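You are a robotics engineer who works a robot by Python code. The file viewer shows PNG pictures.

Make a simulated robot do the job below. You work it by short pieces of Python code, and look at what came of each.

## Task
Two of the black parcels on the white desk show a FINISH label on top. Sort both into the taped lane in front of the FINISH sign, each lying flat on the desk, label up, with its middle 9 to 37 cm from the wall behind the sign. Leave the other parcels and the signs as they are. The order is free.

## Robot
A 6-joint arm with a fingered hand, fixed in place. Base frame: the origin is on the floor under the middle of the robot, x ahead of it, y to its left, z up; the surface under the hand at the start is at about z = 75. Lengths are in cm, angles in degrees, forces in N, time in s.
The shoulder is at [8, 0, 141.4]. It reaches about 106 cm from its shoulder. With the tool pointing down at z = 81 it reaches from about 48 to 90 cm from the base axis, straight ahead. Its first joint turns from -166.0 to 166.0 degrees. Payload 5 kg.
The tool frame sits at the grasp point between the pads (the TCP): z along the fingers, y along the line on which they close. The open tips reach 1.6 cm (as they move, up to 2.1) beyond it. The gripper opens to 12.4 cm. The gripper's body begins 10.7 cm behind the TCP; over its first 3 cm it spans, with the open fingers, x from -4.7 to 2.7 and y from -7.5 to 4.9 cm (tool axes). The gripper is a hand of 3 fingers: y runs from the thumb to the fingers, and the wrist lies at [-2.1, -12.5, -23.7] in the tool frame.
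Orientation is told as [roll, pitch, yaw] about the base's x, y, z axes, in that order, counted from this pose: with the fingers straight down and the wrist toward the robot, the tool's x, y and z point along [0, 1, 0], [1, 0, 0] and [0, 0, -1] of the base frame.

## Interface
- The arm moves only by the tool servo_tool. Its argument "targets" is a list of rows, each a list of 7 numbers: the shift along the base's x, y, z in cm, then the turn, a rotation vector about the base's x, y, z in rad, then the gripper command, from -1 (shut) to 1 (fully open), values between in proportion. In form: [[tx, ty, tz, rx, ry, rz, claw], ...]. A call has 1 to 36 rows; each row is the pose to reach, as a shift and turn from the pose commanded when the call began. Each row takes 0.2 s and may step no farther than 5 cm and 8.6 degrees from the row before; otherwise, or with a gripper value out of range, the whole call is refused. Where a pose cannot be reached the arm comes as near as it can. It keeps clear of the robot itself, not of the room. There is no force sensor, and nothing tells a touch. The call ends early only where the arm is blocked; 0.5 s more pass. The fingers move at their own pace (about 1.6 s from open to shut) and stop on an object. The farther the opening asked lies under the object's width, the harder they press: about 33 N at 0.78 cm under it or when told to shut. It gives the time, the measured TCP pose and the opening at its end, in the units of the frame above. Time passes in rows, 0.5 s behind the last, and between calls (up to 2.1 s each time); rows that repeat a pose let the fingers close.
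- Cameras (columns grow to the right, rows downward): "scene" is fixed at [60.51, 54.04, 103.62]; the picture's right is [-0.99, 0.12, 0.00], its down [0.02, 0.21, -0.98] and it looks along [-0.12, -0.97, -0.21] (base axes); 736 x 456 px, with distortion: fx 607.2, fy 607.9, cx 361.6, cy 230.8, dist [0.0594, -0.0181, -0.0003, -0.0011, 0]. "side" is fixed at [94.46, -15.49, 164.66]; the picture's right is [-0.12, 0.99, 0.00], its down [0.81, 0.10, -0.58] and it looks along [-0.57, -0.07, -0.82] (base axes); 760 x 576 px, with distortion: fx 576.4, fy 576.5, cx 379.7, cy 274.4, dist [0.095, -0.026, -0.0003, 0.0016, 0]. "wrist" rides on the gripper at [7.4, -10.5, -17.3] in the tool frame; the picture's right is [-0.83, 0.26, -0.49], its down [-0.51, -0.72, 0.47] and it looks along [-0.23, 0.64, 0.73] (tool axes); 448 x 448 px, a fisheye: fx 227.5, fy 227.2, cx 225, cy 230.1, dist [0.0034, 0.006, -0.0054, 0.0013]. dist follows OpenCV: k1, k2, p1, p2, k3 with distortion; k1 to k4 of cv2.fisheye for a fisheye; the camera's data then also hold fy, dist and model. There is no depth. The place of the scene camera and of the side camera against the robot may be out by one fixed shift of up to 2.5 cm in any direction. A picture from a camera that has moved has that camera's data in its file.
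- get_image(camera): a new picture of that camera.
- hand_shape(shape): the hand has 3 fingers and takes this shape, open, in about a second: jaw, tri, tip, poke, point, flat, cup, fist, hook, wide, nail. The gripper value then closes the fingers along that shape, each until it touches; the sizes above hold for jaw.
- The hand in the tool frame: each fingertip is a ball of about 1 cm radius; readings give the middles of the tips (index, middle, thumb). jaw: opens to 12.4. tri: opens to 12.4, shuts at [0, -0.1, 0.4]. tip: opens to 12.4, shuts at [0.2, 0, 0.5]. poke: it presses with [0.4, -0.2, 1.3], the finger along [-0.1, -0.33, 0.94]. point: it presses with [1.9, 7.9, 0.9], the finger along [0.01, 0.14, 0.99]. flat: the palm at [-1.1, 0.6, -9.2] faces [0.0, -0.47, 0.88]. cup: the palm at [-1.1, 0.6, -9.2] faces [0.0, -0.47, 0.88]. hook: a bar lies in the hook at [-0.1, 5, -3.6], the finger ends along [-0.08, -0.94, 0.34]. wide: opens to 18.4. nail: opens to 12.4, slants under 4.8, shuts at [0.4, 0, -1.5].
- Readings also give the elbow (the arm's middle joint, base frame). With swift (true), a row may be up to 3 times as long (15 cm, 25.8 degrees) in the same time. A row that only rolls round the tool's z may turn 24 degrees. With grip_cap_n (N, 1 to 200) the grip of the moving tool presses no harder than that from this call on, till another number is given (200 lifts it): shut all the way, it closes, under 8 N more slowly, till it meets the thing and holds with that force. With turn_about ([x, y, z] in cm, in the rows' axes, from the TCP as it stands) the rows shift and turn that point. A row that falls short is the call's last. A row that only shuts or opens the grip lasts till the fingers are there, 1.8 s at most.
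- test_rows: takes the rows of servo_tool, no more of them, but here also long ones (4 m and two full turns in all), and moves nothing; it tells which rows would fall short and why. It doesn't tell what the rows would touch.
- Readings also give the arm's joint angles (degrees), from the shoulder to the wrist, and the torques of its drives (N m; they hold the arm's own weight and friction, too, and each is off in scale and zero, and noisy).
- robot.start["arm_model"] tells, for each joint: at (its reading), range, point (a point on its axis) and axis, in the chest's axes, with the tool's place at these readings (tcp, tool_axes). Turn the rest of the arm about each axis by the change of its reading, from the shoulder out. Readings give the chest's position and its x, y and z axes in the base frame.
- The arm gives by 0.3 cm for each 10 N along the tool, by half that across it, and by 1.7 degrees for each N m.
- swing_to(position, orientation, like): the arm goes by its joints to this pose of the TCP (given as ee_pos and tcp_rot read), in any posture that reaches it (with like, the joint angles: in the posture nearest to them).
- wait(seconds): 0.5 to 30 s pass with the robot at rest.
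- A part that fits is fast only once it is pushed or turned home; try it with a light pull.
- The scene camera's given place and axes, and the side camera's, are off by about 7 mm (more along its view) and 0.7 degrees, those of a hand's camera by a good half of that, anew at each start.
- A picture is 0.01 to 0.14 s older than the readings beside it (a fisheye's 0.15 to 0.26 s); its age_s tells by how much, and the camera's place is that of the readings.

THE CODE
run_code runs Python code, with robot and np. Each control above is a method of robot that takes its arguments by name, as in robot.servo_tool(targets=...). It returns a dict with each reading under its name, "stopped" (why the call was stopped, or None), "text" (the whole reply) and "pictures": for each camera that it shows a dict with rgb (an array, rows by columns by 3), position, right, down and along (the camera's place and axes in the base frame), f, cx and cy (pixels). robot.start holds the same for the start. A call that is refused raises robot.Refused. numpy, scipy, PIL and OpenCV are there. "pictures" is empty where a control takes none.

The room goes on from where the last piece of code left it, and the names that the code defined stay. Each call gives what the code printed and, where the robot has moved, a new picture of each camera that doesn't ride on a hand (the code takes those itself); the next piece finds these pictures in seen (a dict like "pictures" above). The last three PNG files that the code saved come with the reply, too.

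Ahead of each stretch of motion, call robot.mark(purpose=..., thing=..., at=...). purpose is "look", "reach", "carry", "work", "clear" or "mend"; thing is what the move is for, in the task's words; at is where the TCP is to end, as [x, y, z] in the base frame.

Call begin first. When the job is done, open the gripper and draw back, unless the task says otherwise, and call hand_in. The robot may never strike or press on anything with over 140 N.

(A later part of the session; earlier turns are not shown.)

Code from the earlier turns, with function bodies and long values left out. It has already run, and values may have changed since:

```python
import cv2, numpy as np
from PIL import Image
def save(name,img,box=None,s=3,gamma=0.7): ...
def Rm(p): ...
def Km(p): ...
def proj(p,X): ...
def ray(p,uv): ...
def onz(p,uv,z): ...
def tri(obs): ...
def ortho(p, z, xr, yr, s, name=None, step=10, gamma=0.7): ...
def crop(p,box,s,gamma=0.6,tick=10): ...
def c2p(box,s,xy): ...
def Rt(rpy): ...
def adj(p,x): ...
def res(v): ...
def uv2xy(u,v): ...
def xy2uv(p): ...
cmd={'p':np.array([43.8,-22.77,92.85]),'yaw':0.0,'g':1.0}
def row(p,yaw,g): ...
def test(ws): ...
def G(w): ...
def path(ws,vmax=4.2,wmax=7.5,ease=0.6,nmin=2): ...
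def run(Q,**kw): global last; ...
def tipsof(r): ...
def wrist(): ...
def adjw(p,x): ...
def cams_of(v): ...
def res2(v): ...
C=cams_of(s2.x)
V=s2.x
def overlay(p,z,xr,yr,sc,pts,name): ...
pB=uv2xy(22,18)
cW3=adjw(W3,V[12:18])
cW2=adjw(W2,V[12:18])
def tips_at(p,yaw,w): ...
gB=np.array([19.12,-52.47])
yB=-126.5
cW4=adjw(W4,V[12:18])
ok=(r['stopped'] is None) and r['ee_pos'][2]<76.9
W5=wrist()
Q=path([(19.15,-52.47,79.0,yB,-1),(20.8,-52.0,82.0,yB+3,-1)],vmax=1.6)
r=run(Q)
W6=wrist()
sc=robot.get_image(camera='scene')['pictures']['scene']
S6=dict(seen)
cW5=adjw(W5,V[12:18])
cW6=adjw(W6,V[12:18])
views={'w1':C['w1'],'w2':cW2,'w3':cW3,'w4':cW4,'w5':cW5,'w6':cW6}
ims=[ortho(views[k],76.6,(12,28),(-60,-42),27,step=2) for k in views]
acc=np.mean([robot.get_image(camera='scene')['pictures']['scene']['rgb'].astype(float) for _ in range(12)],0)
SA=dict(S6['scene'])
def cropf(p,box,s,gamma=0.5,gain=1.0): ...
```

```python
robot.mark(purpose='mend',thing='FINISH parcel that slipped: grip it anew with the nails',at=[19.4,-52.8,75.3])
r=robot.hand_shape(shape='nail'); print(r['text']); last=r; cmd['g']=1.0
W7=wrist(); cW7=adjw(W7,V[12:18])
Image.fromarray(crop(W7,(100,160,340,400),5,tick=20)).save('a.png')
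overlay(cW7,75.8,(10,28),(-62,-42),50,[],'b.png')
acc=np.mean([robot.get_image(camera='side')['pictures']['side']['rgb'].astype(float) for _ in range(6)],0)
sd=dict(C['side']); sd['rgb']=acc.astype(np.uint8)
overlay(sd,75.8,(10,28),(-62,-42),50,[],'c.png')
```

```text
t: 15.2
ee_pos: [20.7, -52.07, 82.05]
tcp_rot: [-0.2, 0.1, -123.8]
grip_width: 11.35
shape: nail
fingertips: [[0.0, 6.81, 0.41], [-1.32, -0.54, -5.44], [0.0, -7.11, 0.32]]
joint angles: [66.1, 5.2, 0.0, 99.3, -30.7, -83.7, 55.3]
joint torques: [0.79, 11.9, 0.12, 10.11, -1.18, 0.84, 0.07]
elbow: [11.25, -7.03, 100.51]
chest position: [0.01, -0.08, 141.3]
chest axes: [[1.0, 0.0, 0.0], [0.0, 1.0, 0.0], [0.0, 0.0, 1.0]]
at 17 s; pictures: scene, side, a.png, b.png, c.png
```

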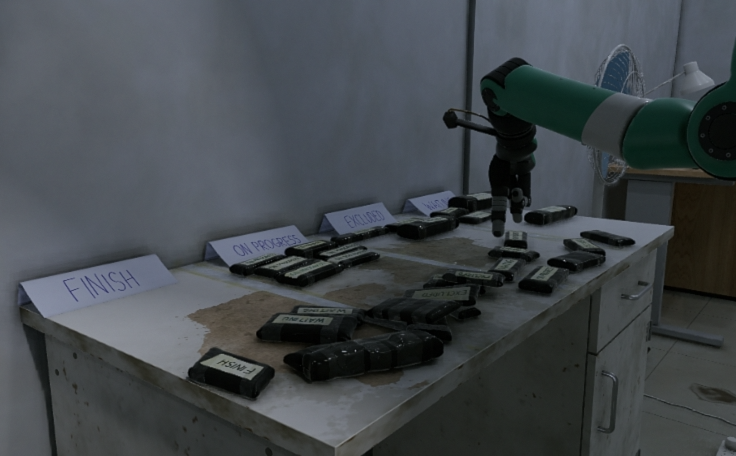

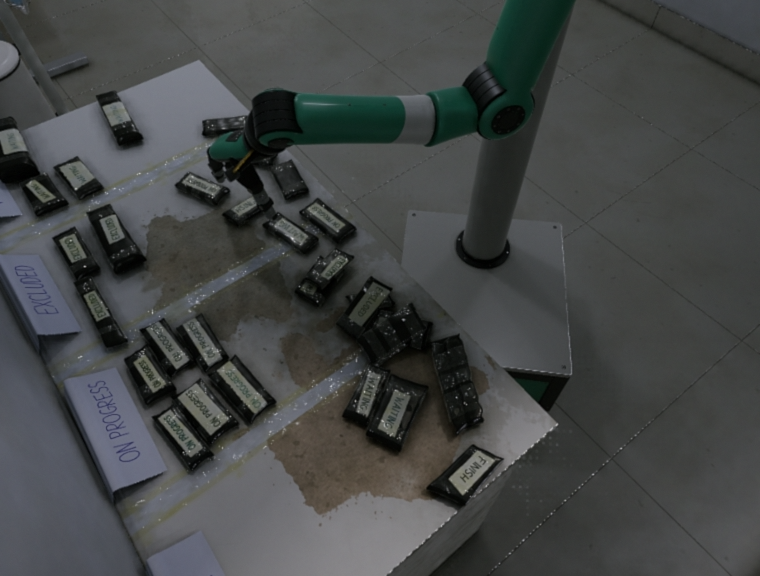

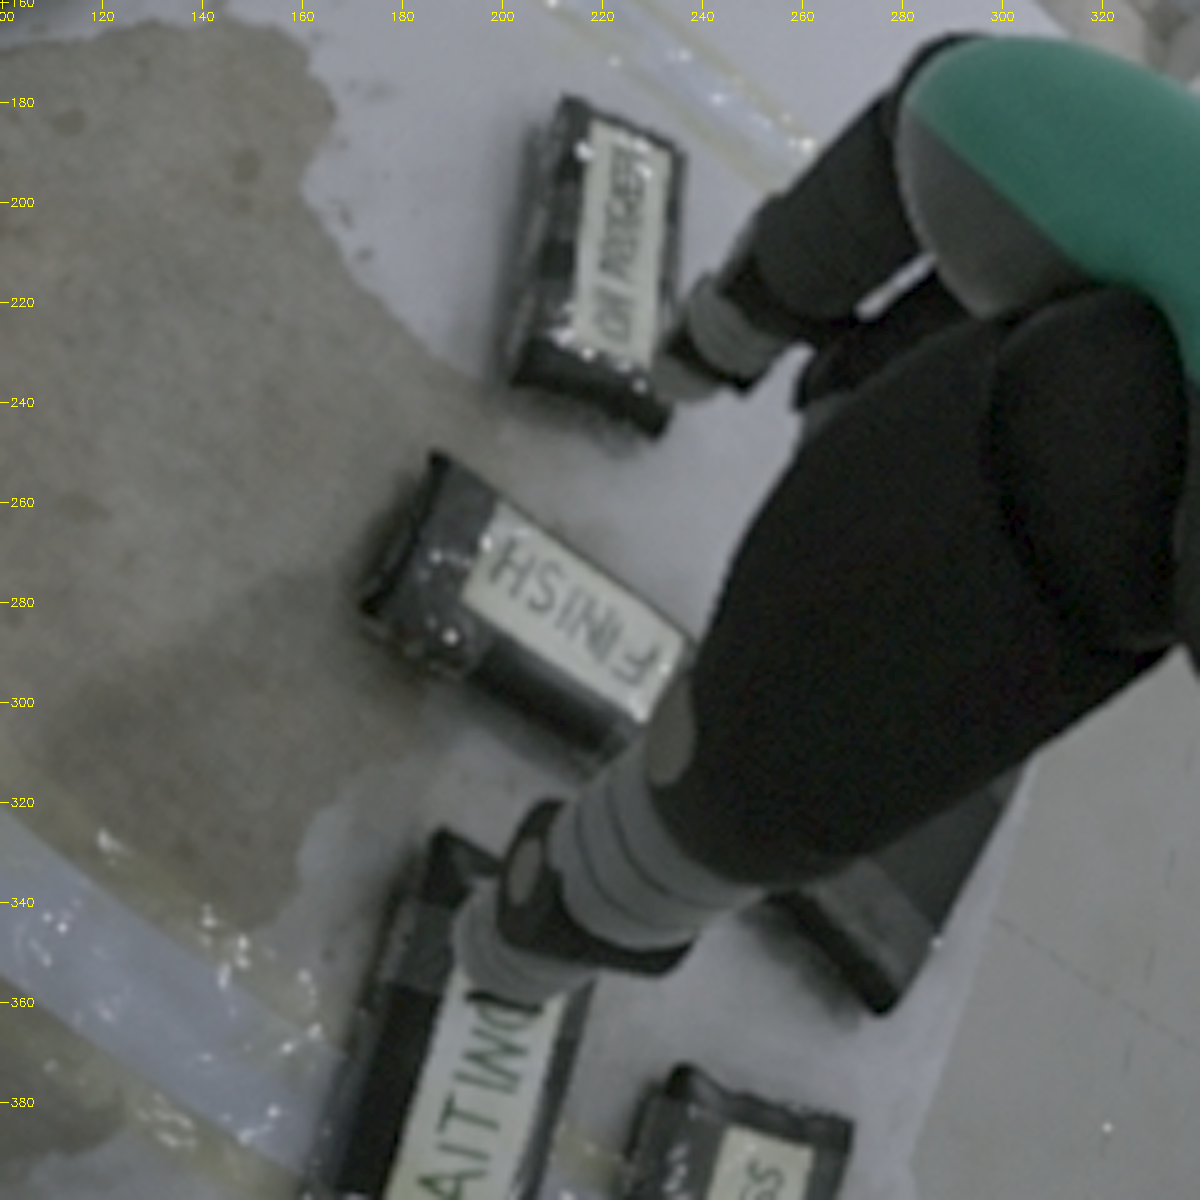

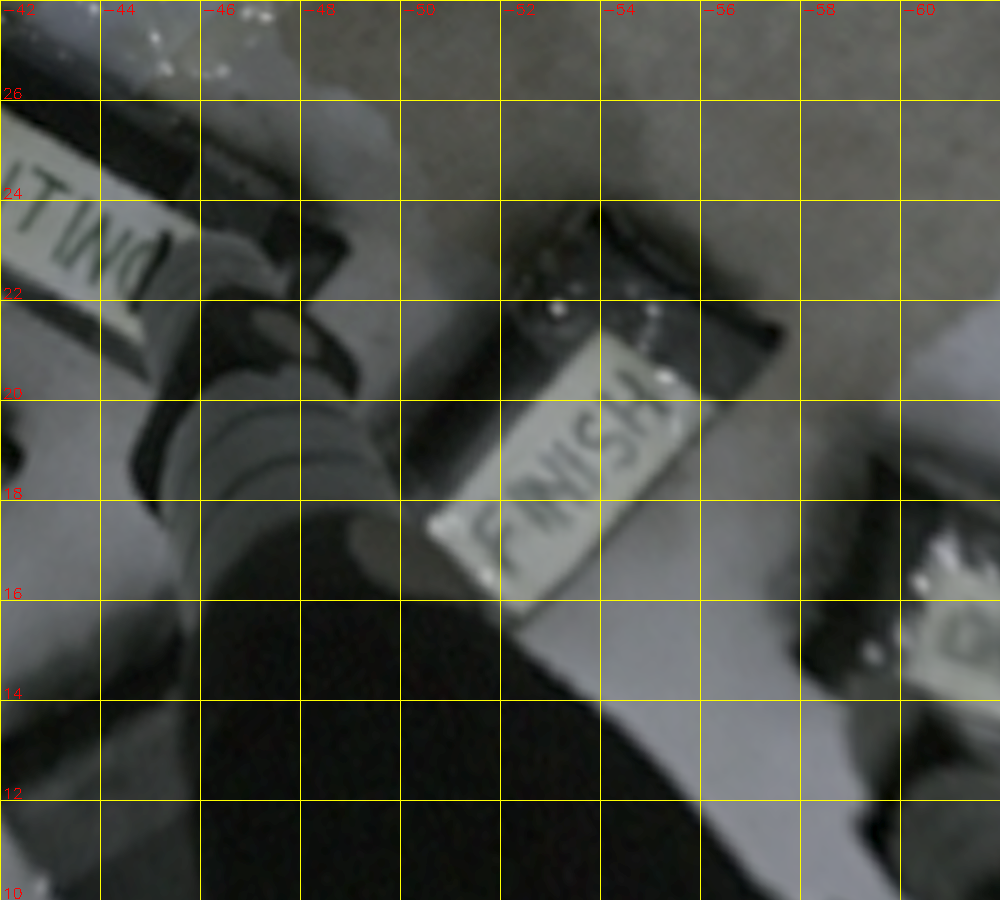

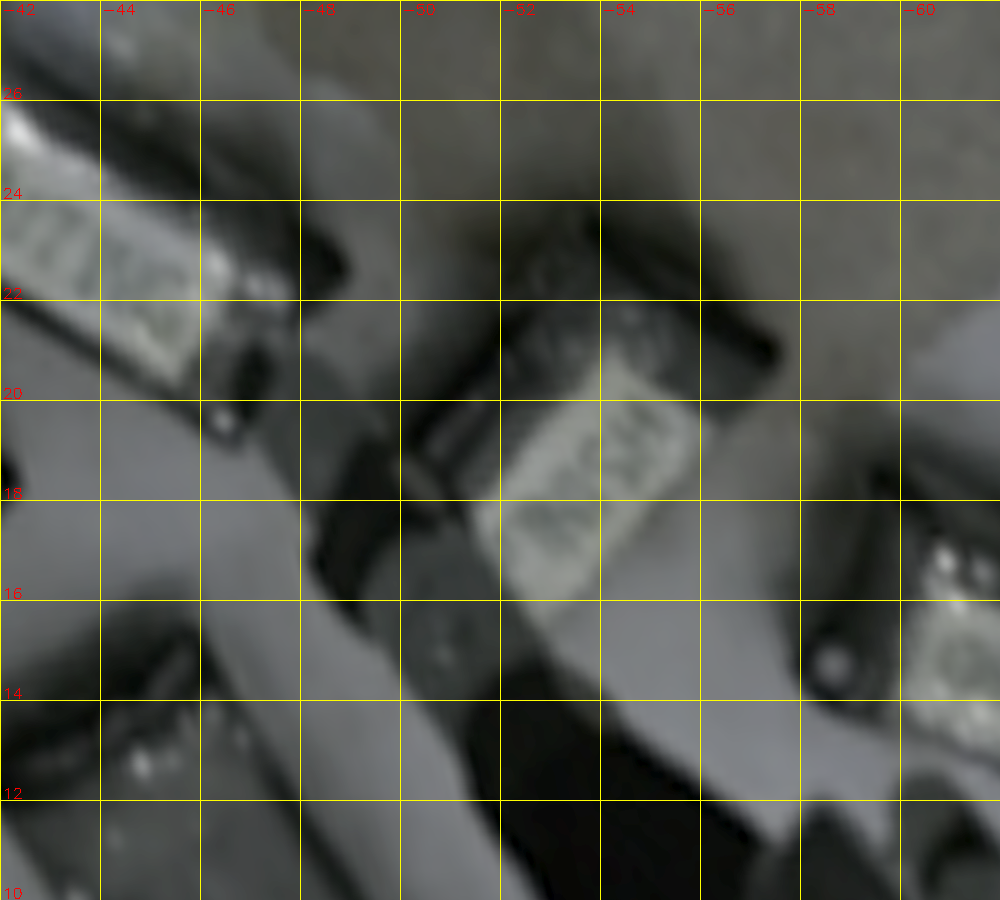

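```python
gB=np.array([19.24,-52.9]); yB=-132
Q=path([(*gB,78.8,yB,G(5.3))],vmax=0.9)
Q[:,4]=G(5.3)
r=run(Q,grip_cap_n=200); r8=r
W8=wrist(); cW8=adjw(W8,V[12:18]); T8=tipsof(r); print(T8)
Image.fromarray(crop(W8,(130,180,310,360),6.5,tick=20)).save('a.png')
overlay(cW8,75.8,(10,28),(-62,-42),50,T8[[0,2]],'b.png')
def avg(c,n=6):
    p=dict(C[c]); p['rgb']=np.mean([robot.get_image(camera=c)['pictures'][c]['rgb'].astype(np.float32) for _ in range(n)],0); return p
Image.fromarray(cropf(avg('scene'),(478,205,558,275),14,0.6,2.0)).save('c.png')
```

```text
5 rows; t: 20.3
ee_pos: [19.13, -52.85, 78.87]
tcp_rot: [0.0, 0.1, -131.9]
grip_width: 5.34
shape: nail
fingertips: [[0.21, 3.59, -1.19], [-1.33, -0.51, -5.61], [0.17, -3.66, -1.12]]
joint angles: [67.0, 7.0, 0.0, 92.2, -33.2, -82.9, 64.3]
joint torques: [0.58, 12.23, 0.29, 10.19, -1.5, 0.67, 0.01]
elbow: [11.63, -8.26, 100.74]
joints allow a turn about the tool's z of: [70.0, -220.0]
chest position: [-0.0, -0.07, 141.3]
chest axes: [[1.0, 0.0, 0.0], [0.0, 1.0, 0.0], [0.0, 0.0, 1.0]]
[[ 16.88740315 -55.66386511  80.05373246]
 [ 18.47412078 -51.58947216  84.48088157]
 [ 21.69949094 -50.24081038  79.9963862 ]]
at 20 s; pictures: scene, side, a.png, b.png, c.png
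```

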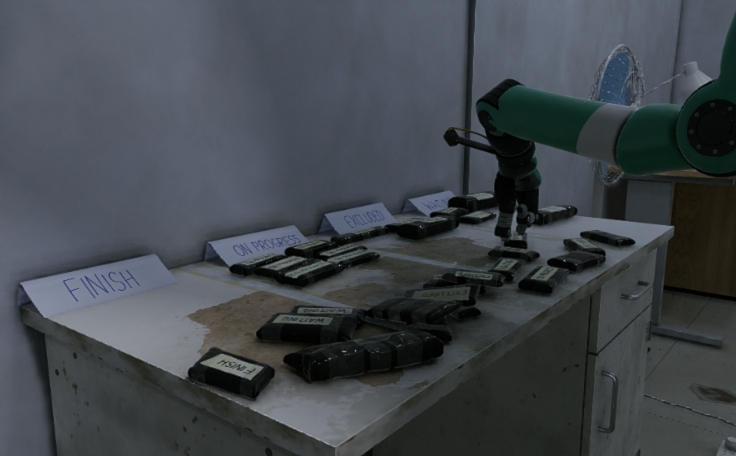

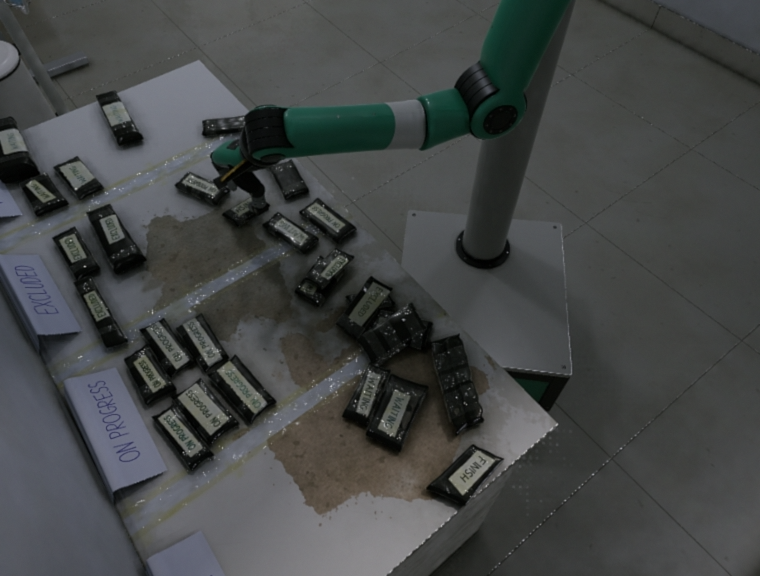

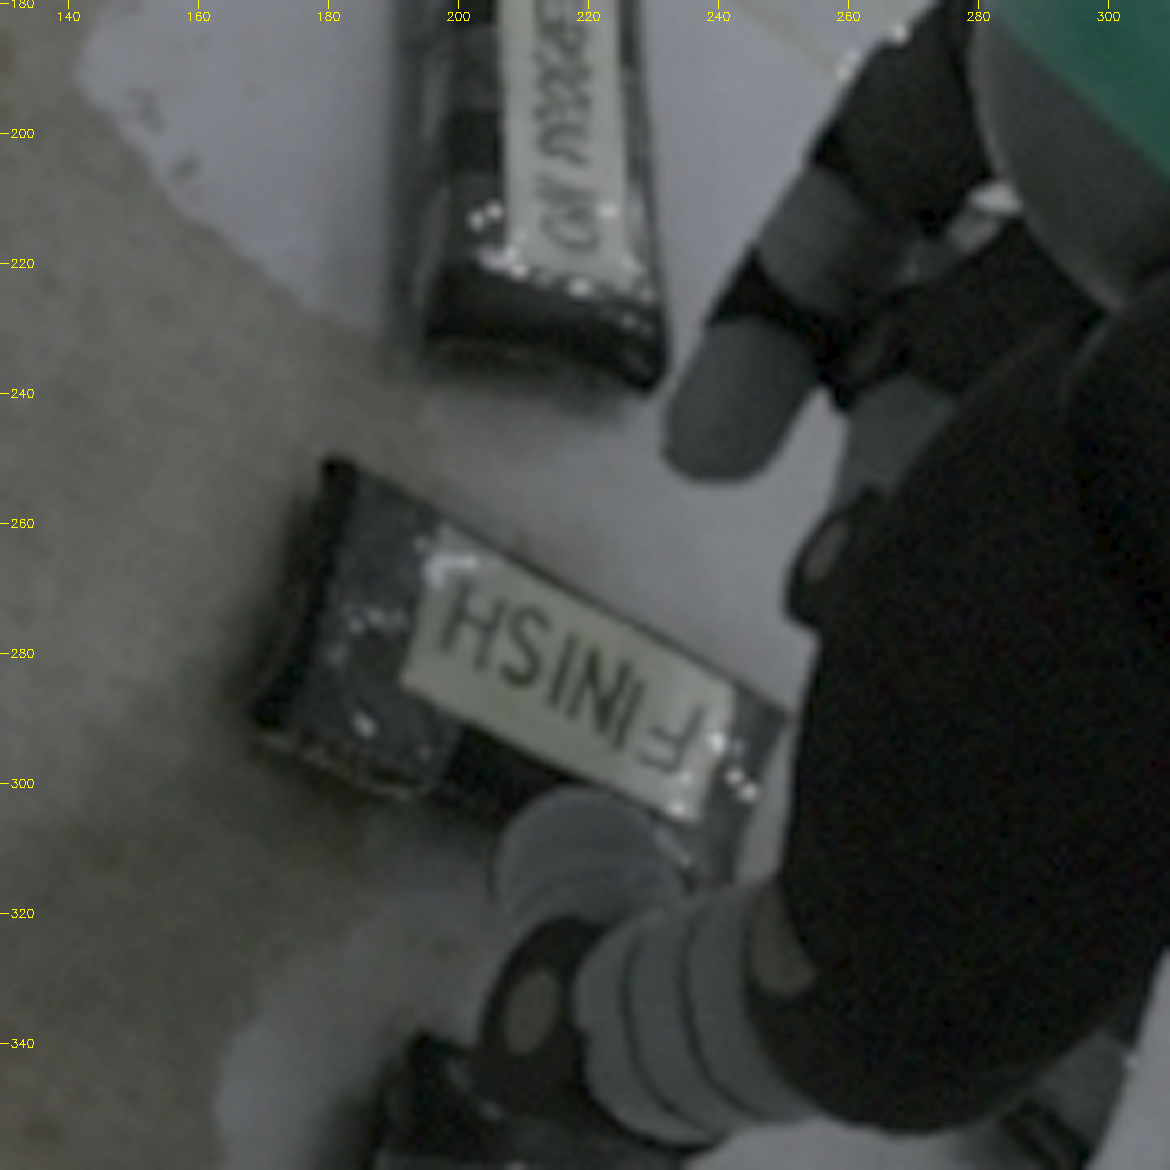

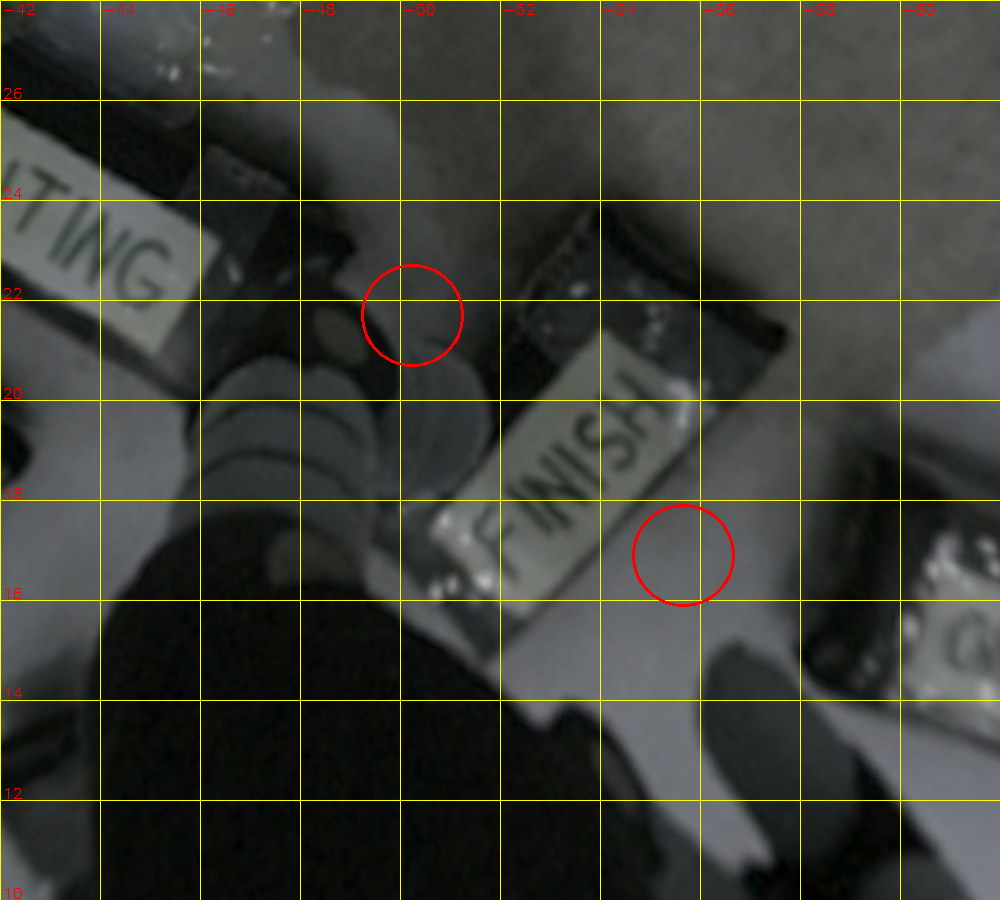

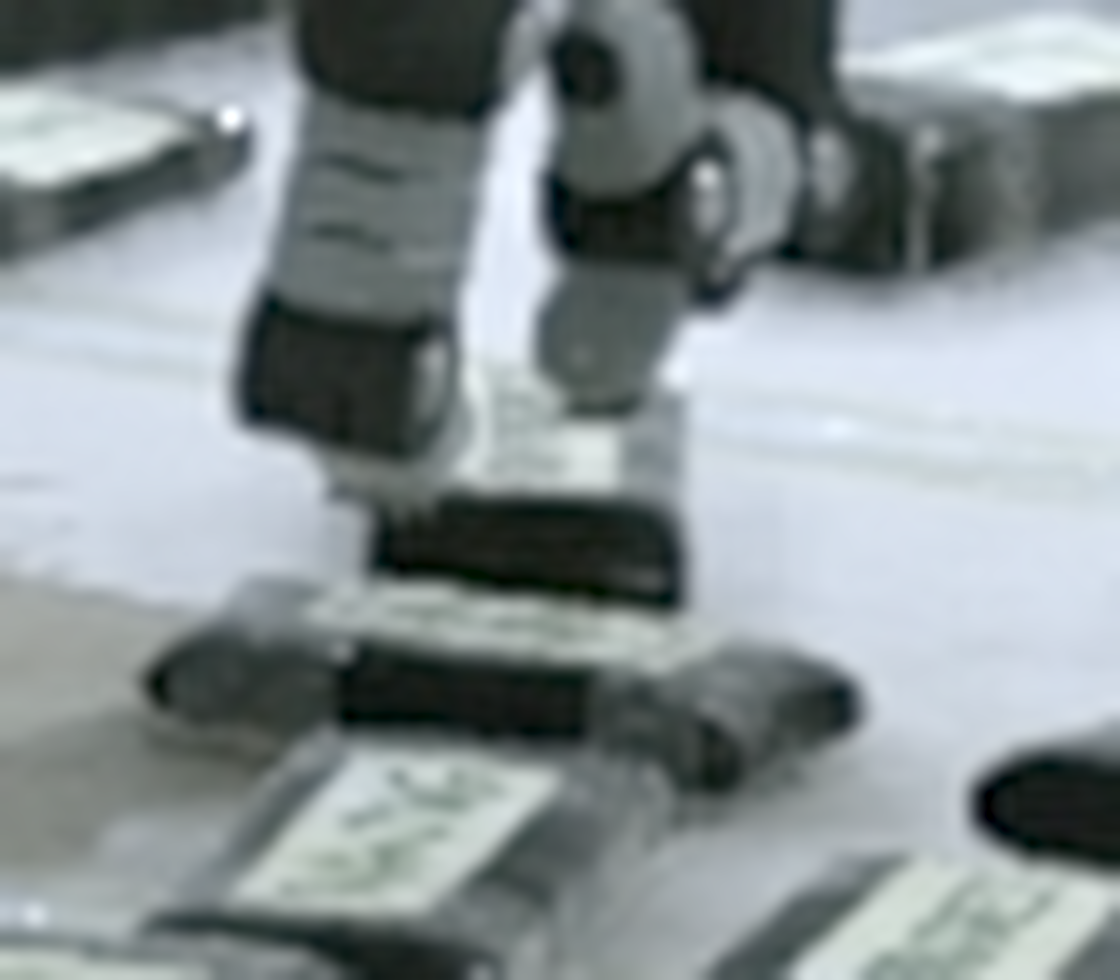

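```python
def tool_of(r,X): return (np.array(X)-np.array(r['ee_pos']))@Rt(r['tcp_rot'])
def on_toolx(p,uv,r,x):
    R=Rt(r['tcp_rot']); o=(p['position']-np.array(r['ee_pos']))@R; d=ray(p,uv)[0]@R
    return o+d*((x-o[0])/d[0])
u_w=c2p((130,180),6.5,(533,1012)); u_s=c2p((478,205),14,(345,378))
for x in (1.0,1.3,1.6): 
    k=on_toolx(cW8,u_w,r8,x); print(x,np.round(k,2), (proj(C['scene'],np.array(r8['ee_pos'])+Rt(r8['tcp_rot'])@(k-[1.1,0,0]))[0]-[478,205]+.5)*14)
print('tips in the scene crop',(proj(C['scene'],T8)-[478,205]+.5)*14)
print('tips in the wrist crop',(proj(cW8,T8)-[130,180]+.5)*6.5)
Image.fromarray(cropf(avg('side'),(205,150,305,250),11,0.6,1.6)).save('a.png')
Image.fromarray(crop(W8,(130,230,330,430),5.5,tick=20,gamma=0.45)).save('b.png')
```

```text
1.0 [ 1.   -5.75 -1.85] [341.54578818 401.90682452]
1.3 [ 1.3  -5.94 -2.54] [316.1233195  348.01282127]
1.6 [ 1.6  -6.12 -3.24] [290.65890482 294.00870873]
tips in the scene crop [[590.74090102 330.60238973]
 [605.70780116  63.31493326]
 [383.39514245 427.1276104 ]]
tips in the wrist crop [[747.24405598 422.14973242]
 [998.62700969 599.31401225]
 [615.70591474 883.14466457]]
at 20 s; pictures: a.png, b.png
```

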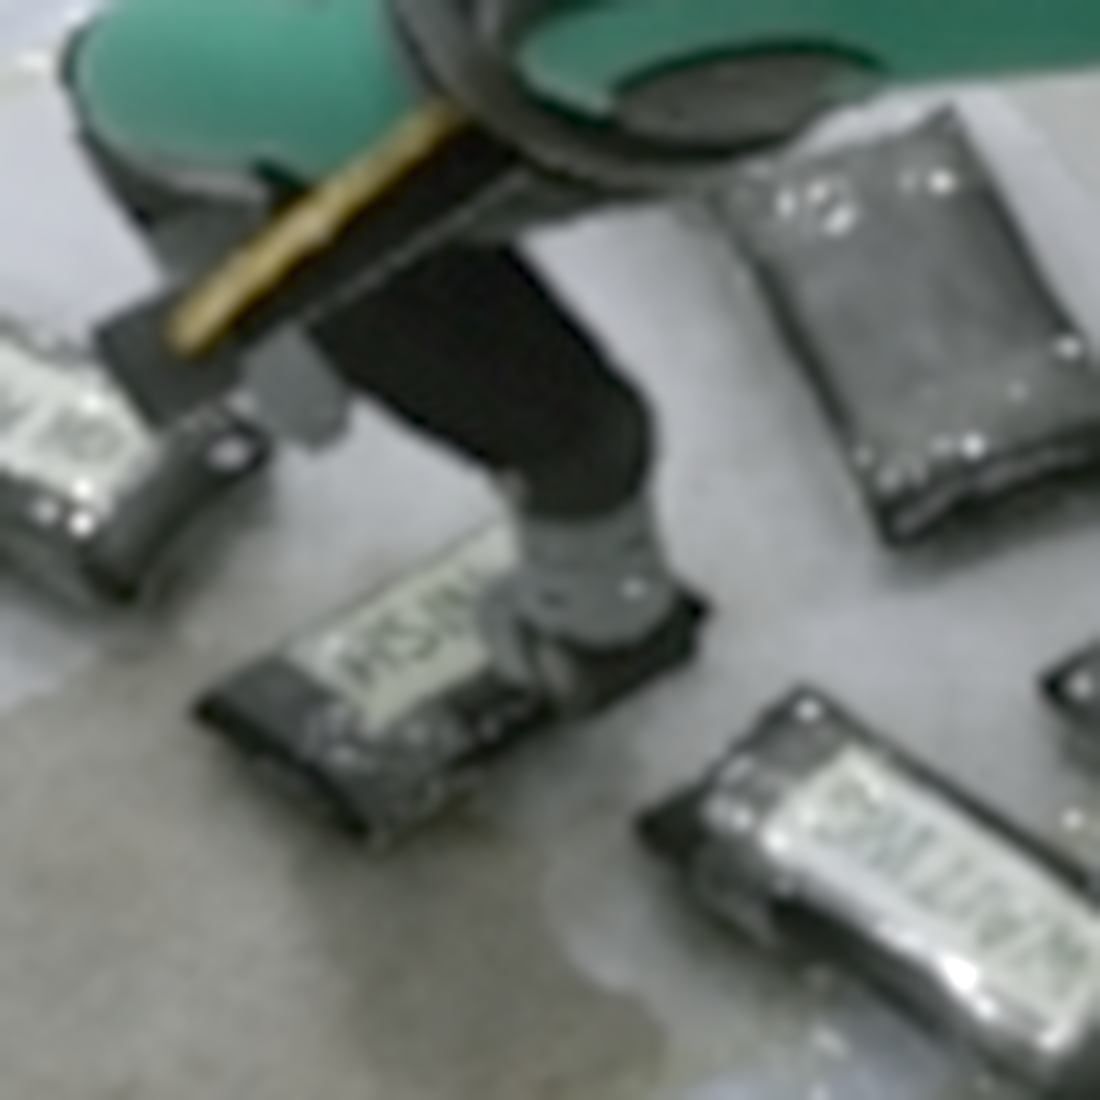

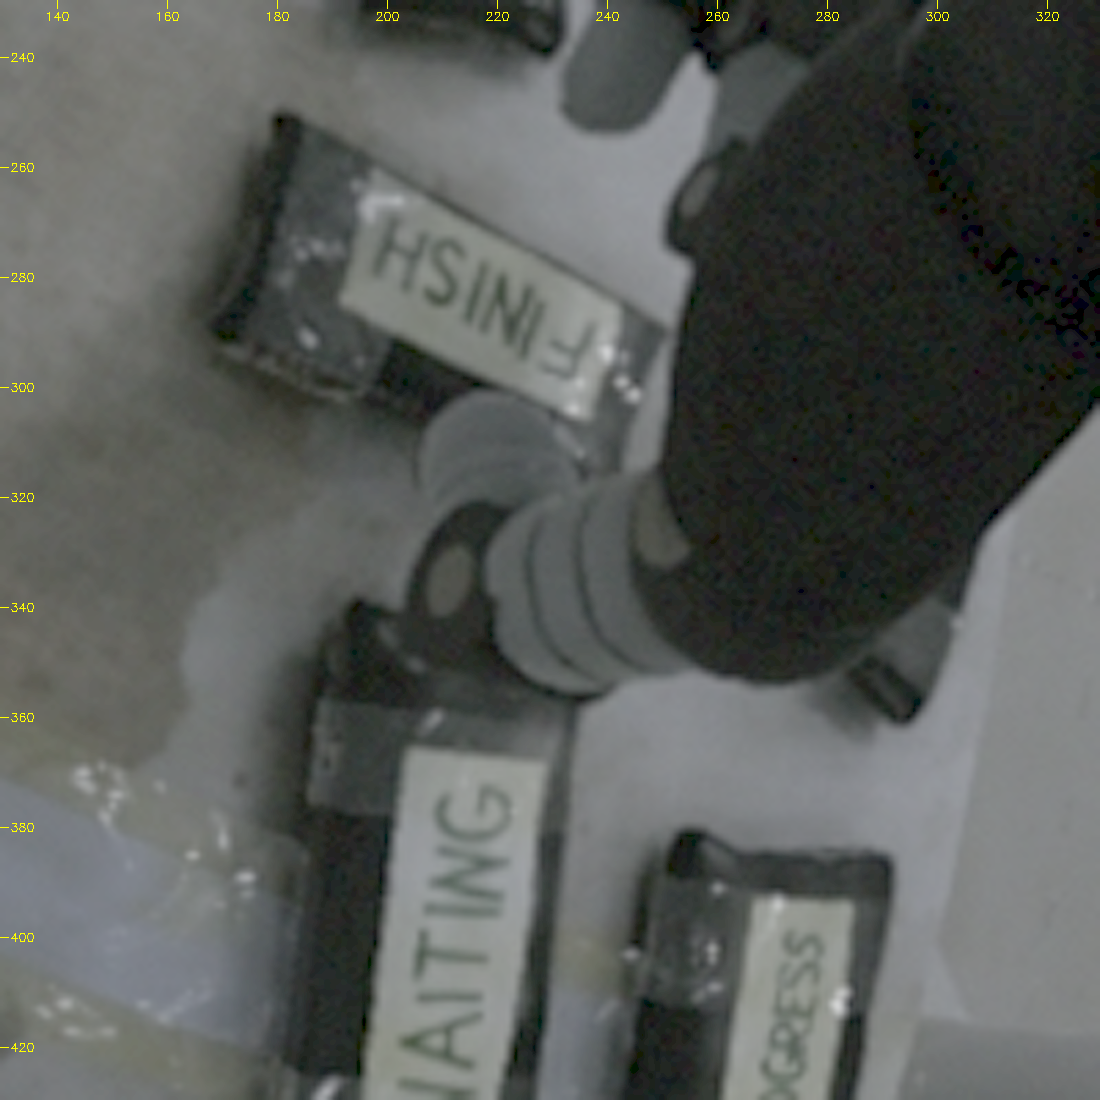

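```python
gB=np.array([19.36,-53.04]); yB=-139
Q=path([(*gB,77.0,yB,G(5.3)),(*gB,74.93,yB,G(5.3))],vmax=1.1)
Q[:,4]=G(5.3)
r=run(Q); print(tipsof(r))
Wa=wrist()
ok=(r['stopped'] is None) and r['ee_pos'][2]<75.3
if ok:
    r=run([[*gB,74.8,yB,-1]]*5,grip_cap_n=7)
r9=r; print(tipsof(r))
W9=wrist()
Image.fromarray(crop(Wa,(150,200,330,380),6,tick=20,gamma=0.5)).save('a.png')
Image.fromarray(crop(W9,(150,200,330,380),6,tick=20,gamma=0.5)).save('b.png')
Image.fromarray(cropf(avg('scene'),(478,215,558,285),14,0.6,2.0)).save('c.png')
```

```text
4 rows; t: 21.4
ee_pos: [19.25, -53.19, 75.02]
tcp_rot: [0.0, 0.1, -138.9]
grip_width: 5.26
shape: nail
fingertips: [[0.21, 3.59, -1.19], [-1.28, -0.43, -5.75], [0.17, -3.66, -1.12]]
joint angles: [66.0, 9.1, 0.0, 83.6, -35.5, -82.0, 74.6]
joint torques: [0.17, 12.16, 0.33, 9.51, -1.1, 0.46, 0.06]
elbow: [12.26, -9.62, 101.08]
joints allow a turn about the tool's z of: [100.0, -210.0]
chest position: [-0.0, -0.07, 141.3]
chest axes: [[1.0, 0.0, 0.0001], [0.0, 1.0, -0.0001], [-0.0001, 0.0001, 1.0]]
[[ 16.68119524 -55.70958718  76.20373246]
 [ 18.72502896 -51.94936511  80.77074173]
 [ 22.11831857 -50.91340106  76.1463862 ]]
5 rows; t: 22.8
ee_pos: [19.29, -53.25, 74.81]
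tcp_rot: [0.0, 0.1, -138.8]
grip_width: 3.63
shape: nail
fingertips: [[0.44, 2.71, -1.34], [-1.36, -0.42, -6.28], [0.32, -2.98, -1.53]]
joint angles: [66.0, 9.1, 0.0, 83.3, -35.4, -81.7, 74.7]
joint torques: [0.81, 12.86, 0.23, 9.77, -1.59, 0.48, 0.05]
elbow: [12.26, -9.62, 101.08]
joints allow a turn about the tool's z of: [100.0, -200.0]
chest position: [0.01, -0.08, 141.3]
chest axes: [[1.0, 0.0, 0.0], [0.0, 1.0, 0.0001], [0.0, -0.0001, 1.0]]
[[ 17.53902236 -55.36764878  76.14526812]
 [ 18.70194915 -51.95728624  81.09072347]
 [ 21.74096443 -51.5296401   76.34519875]]
at 23 s; pictures: scene, side, a.png, b.png, c.png
```

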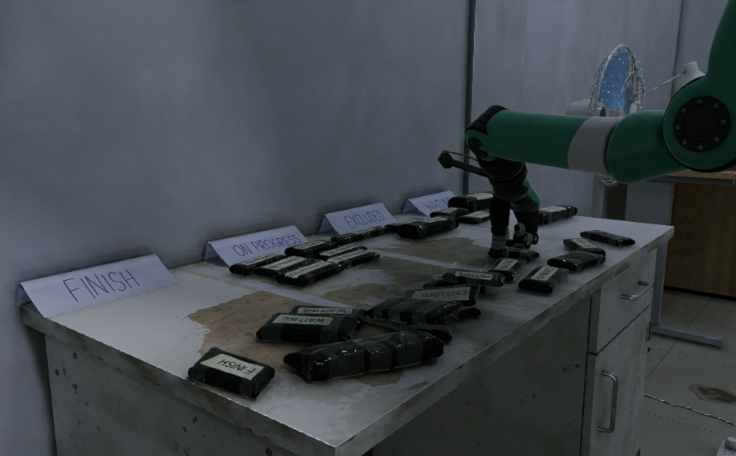

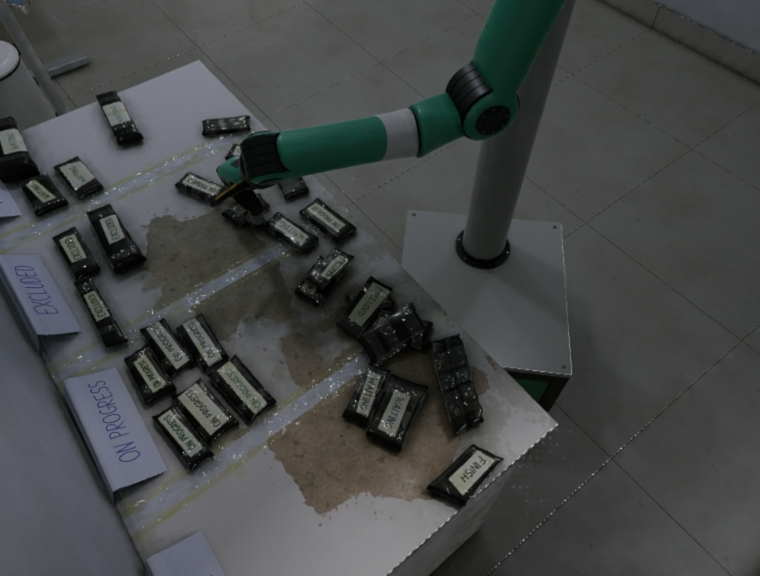

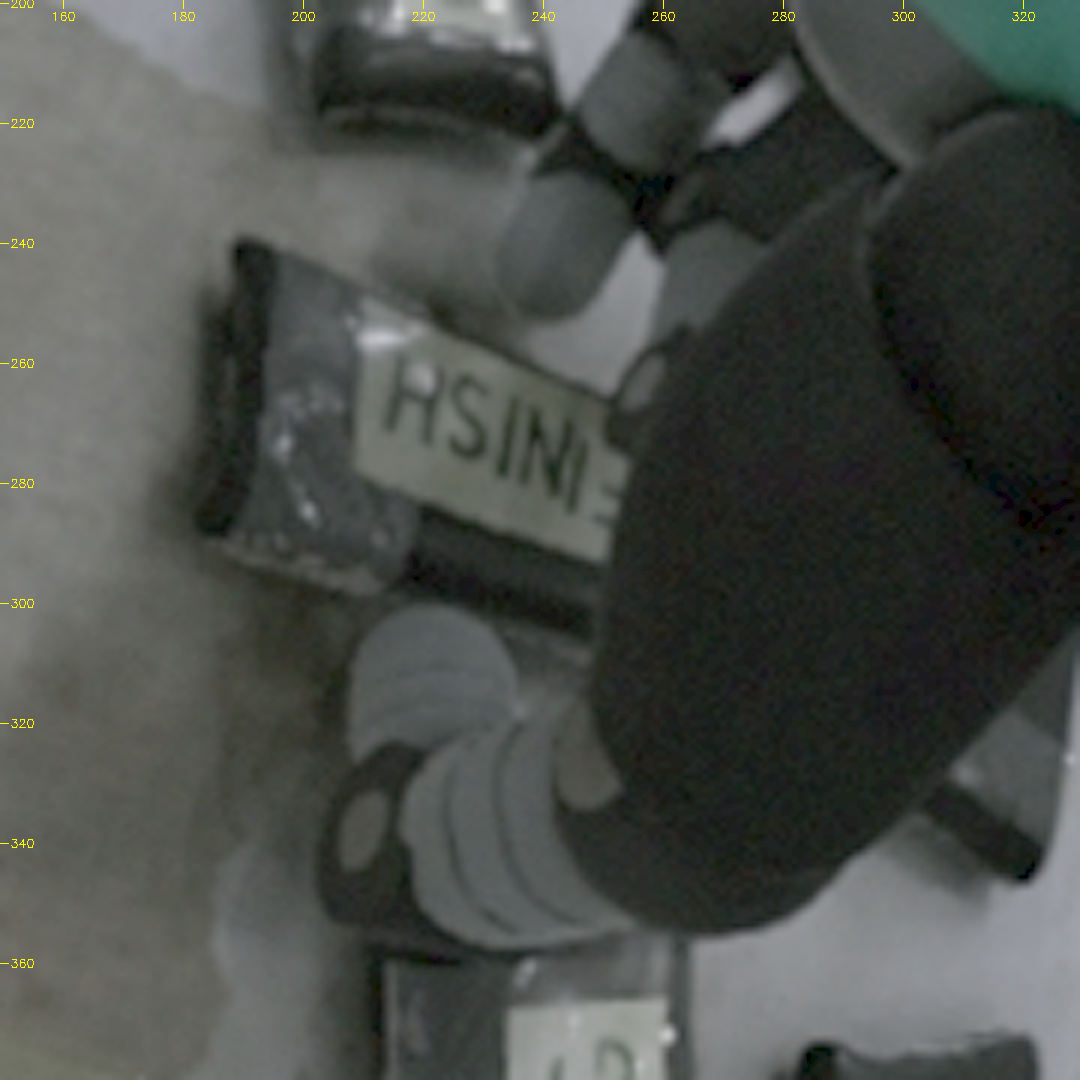

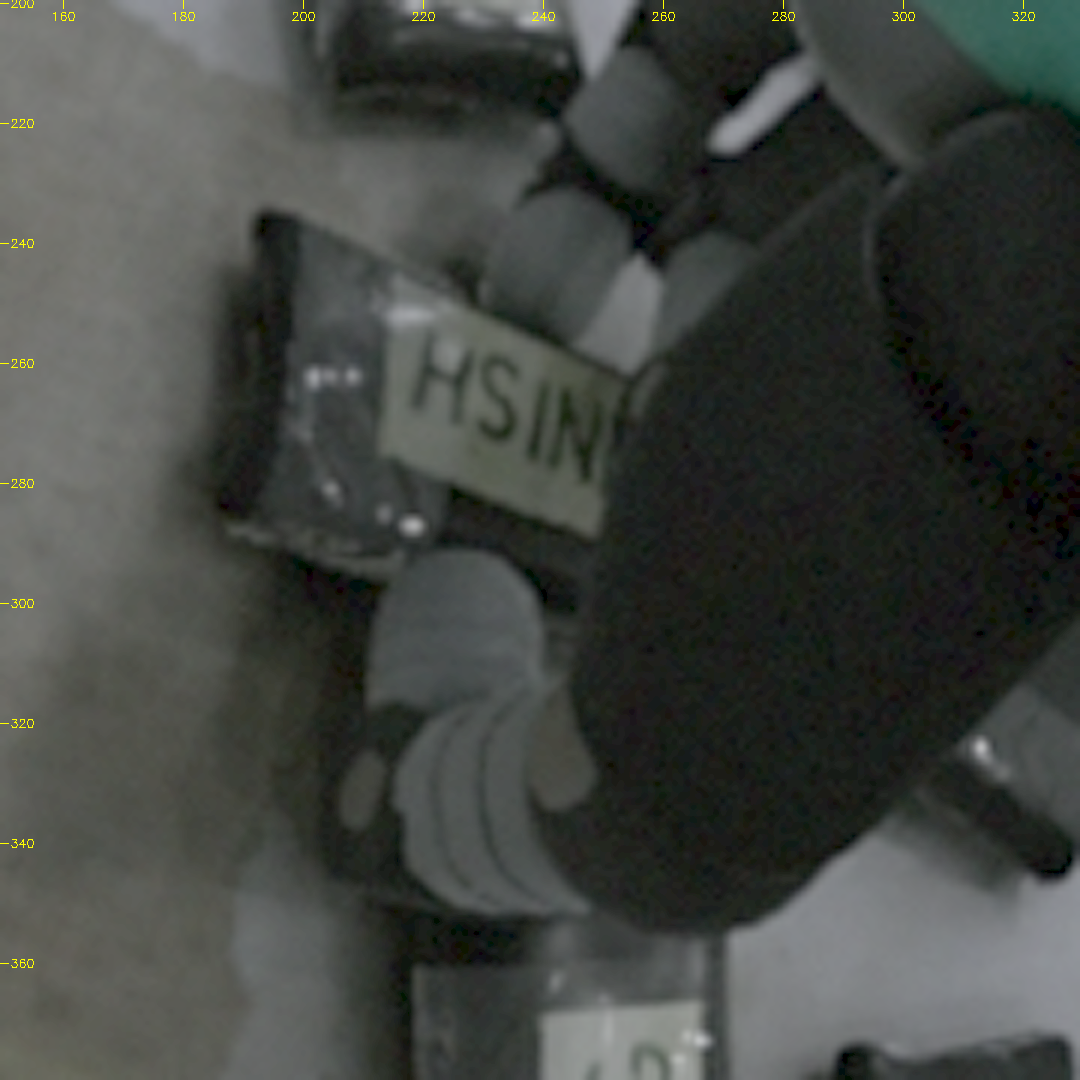

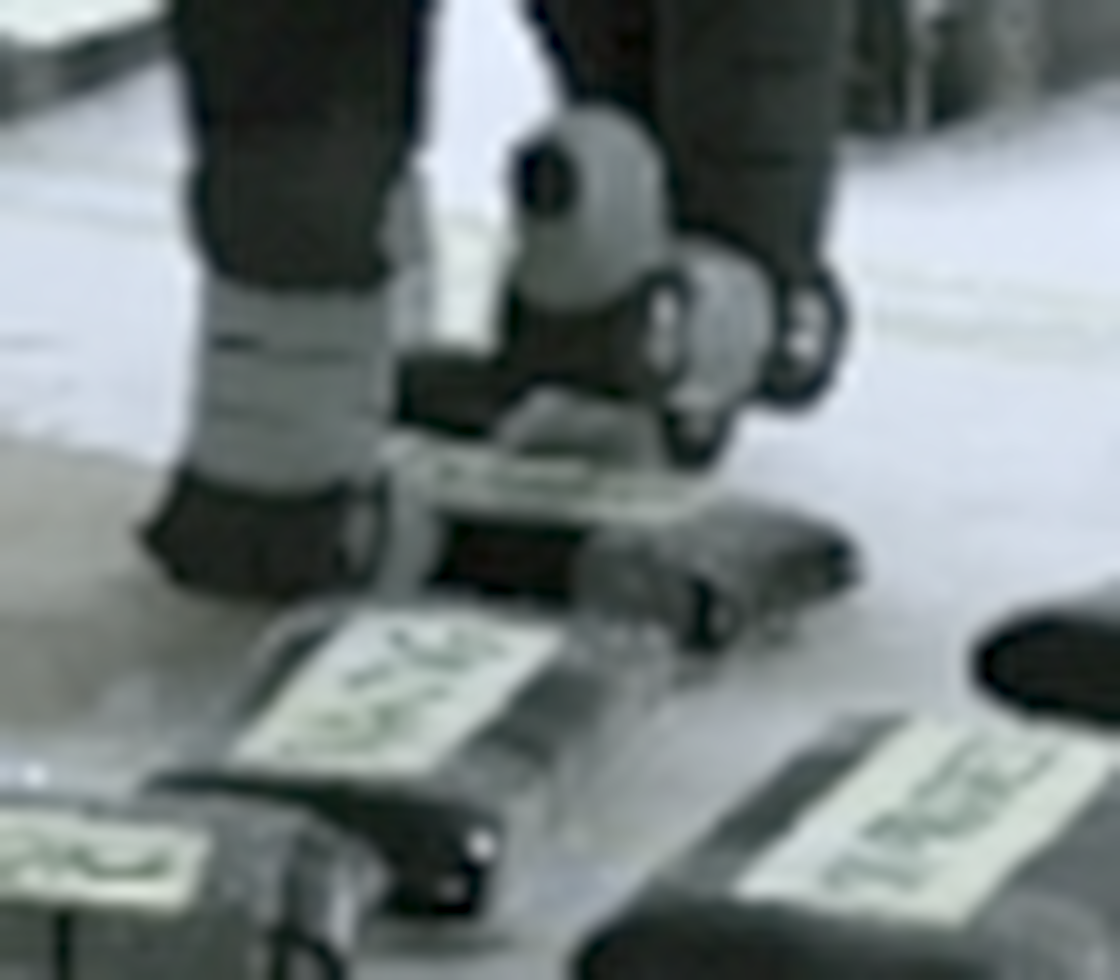

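```python
robot.mark(purpose='carry',thing='FINISH parcel, into the lane in front of the FINISH sign',at=[float(pB[0]),float(pB[1]),74.9])
r=run([[*gB,74.8+dz,yB,-1] for dz in (0.4,1.0,1.7,2.5)]); r10=r
W10=wrist()
Image.fromarray(crop(W10,(150,200,330,380),6,tick=20,gamma=0.5)).save('a.png')
Image.fromarray(cropf(avg('scene'),(478,210,558,280),14,0.6,2.0)).save('c.png')
```

```text
4 rows; t: 23.9
ee_pos: [19.24, -53.11, 77.29]
tcp_rot: [0.1, 0.1, -138.8]
grip_width: 3.5
shape: nail
fingertips: [[0.44, 2.71, -1.34], [-1.28, -0.29, -7.12], [0.32, -2.98, -1.53]]
joint angles: [66.0, 8.9, 0.0, 87.4, -35.1, -84.9, 72.5]
joint torques: [0.75, 13.24, 0.18, 9.71, -1.48, 0.48, 0.0]
elbow: [12.22, -9.3, 100.81]
joints allow a turn about the tool's z of: [100.0, -230.0]
chest position: [0.01, -0.07, 141.3]
chest axes: [[1.0, 0.0, 0.0], [0.0, 1.0, 0.0], [0.0, 0.0, 1.0]]
at 24 s; pictures: scene, side, a.png, c.png
```

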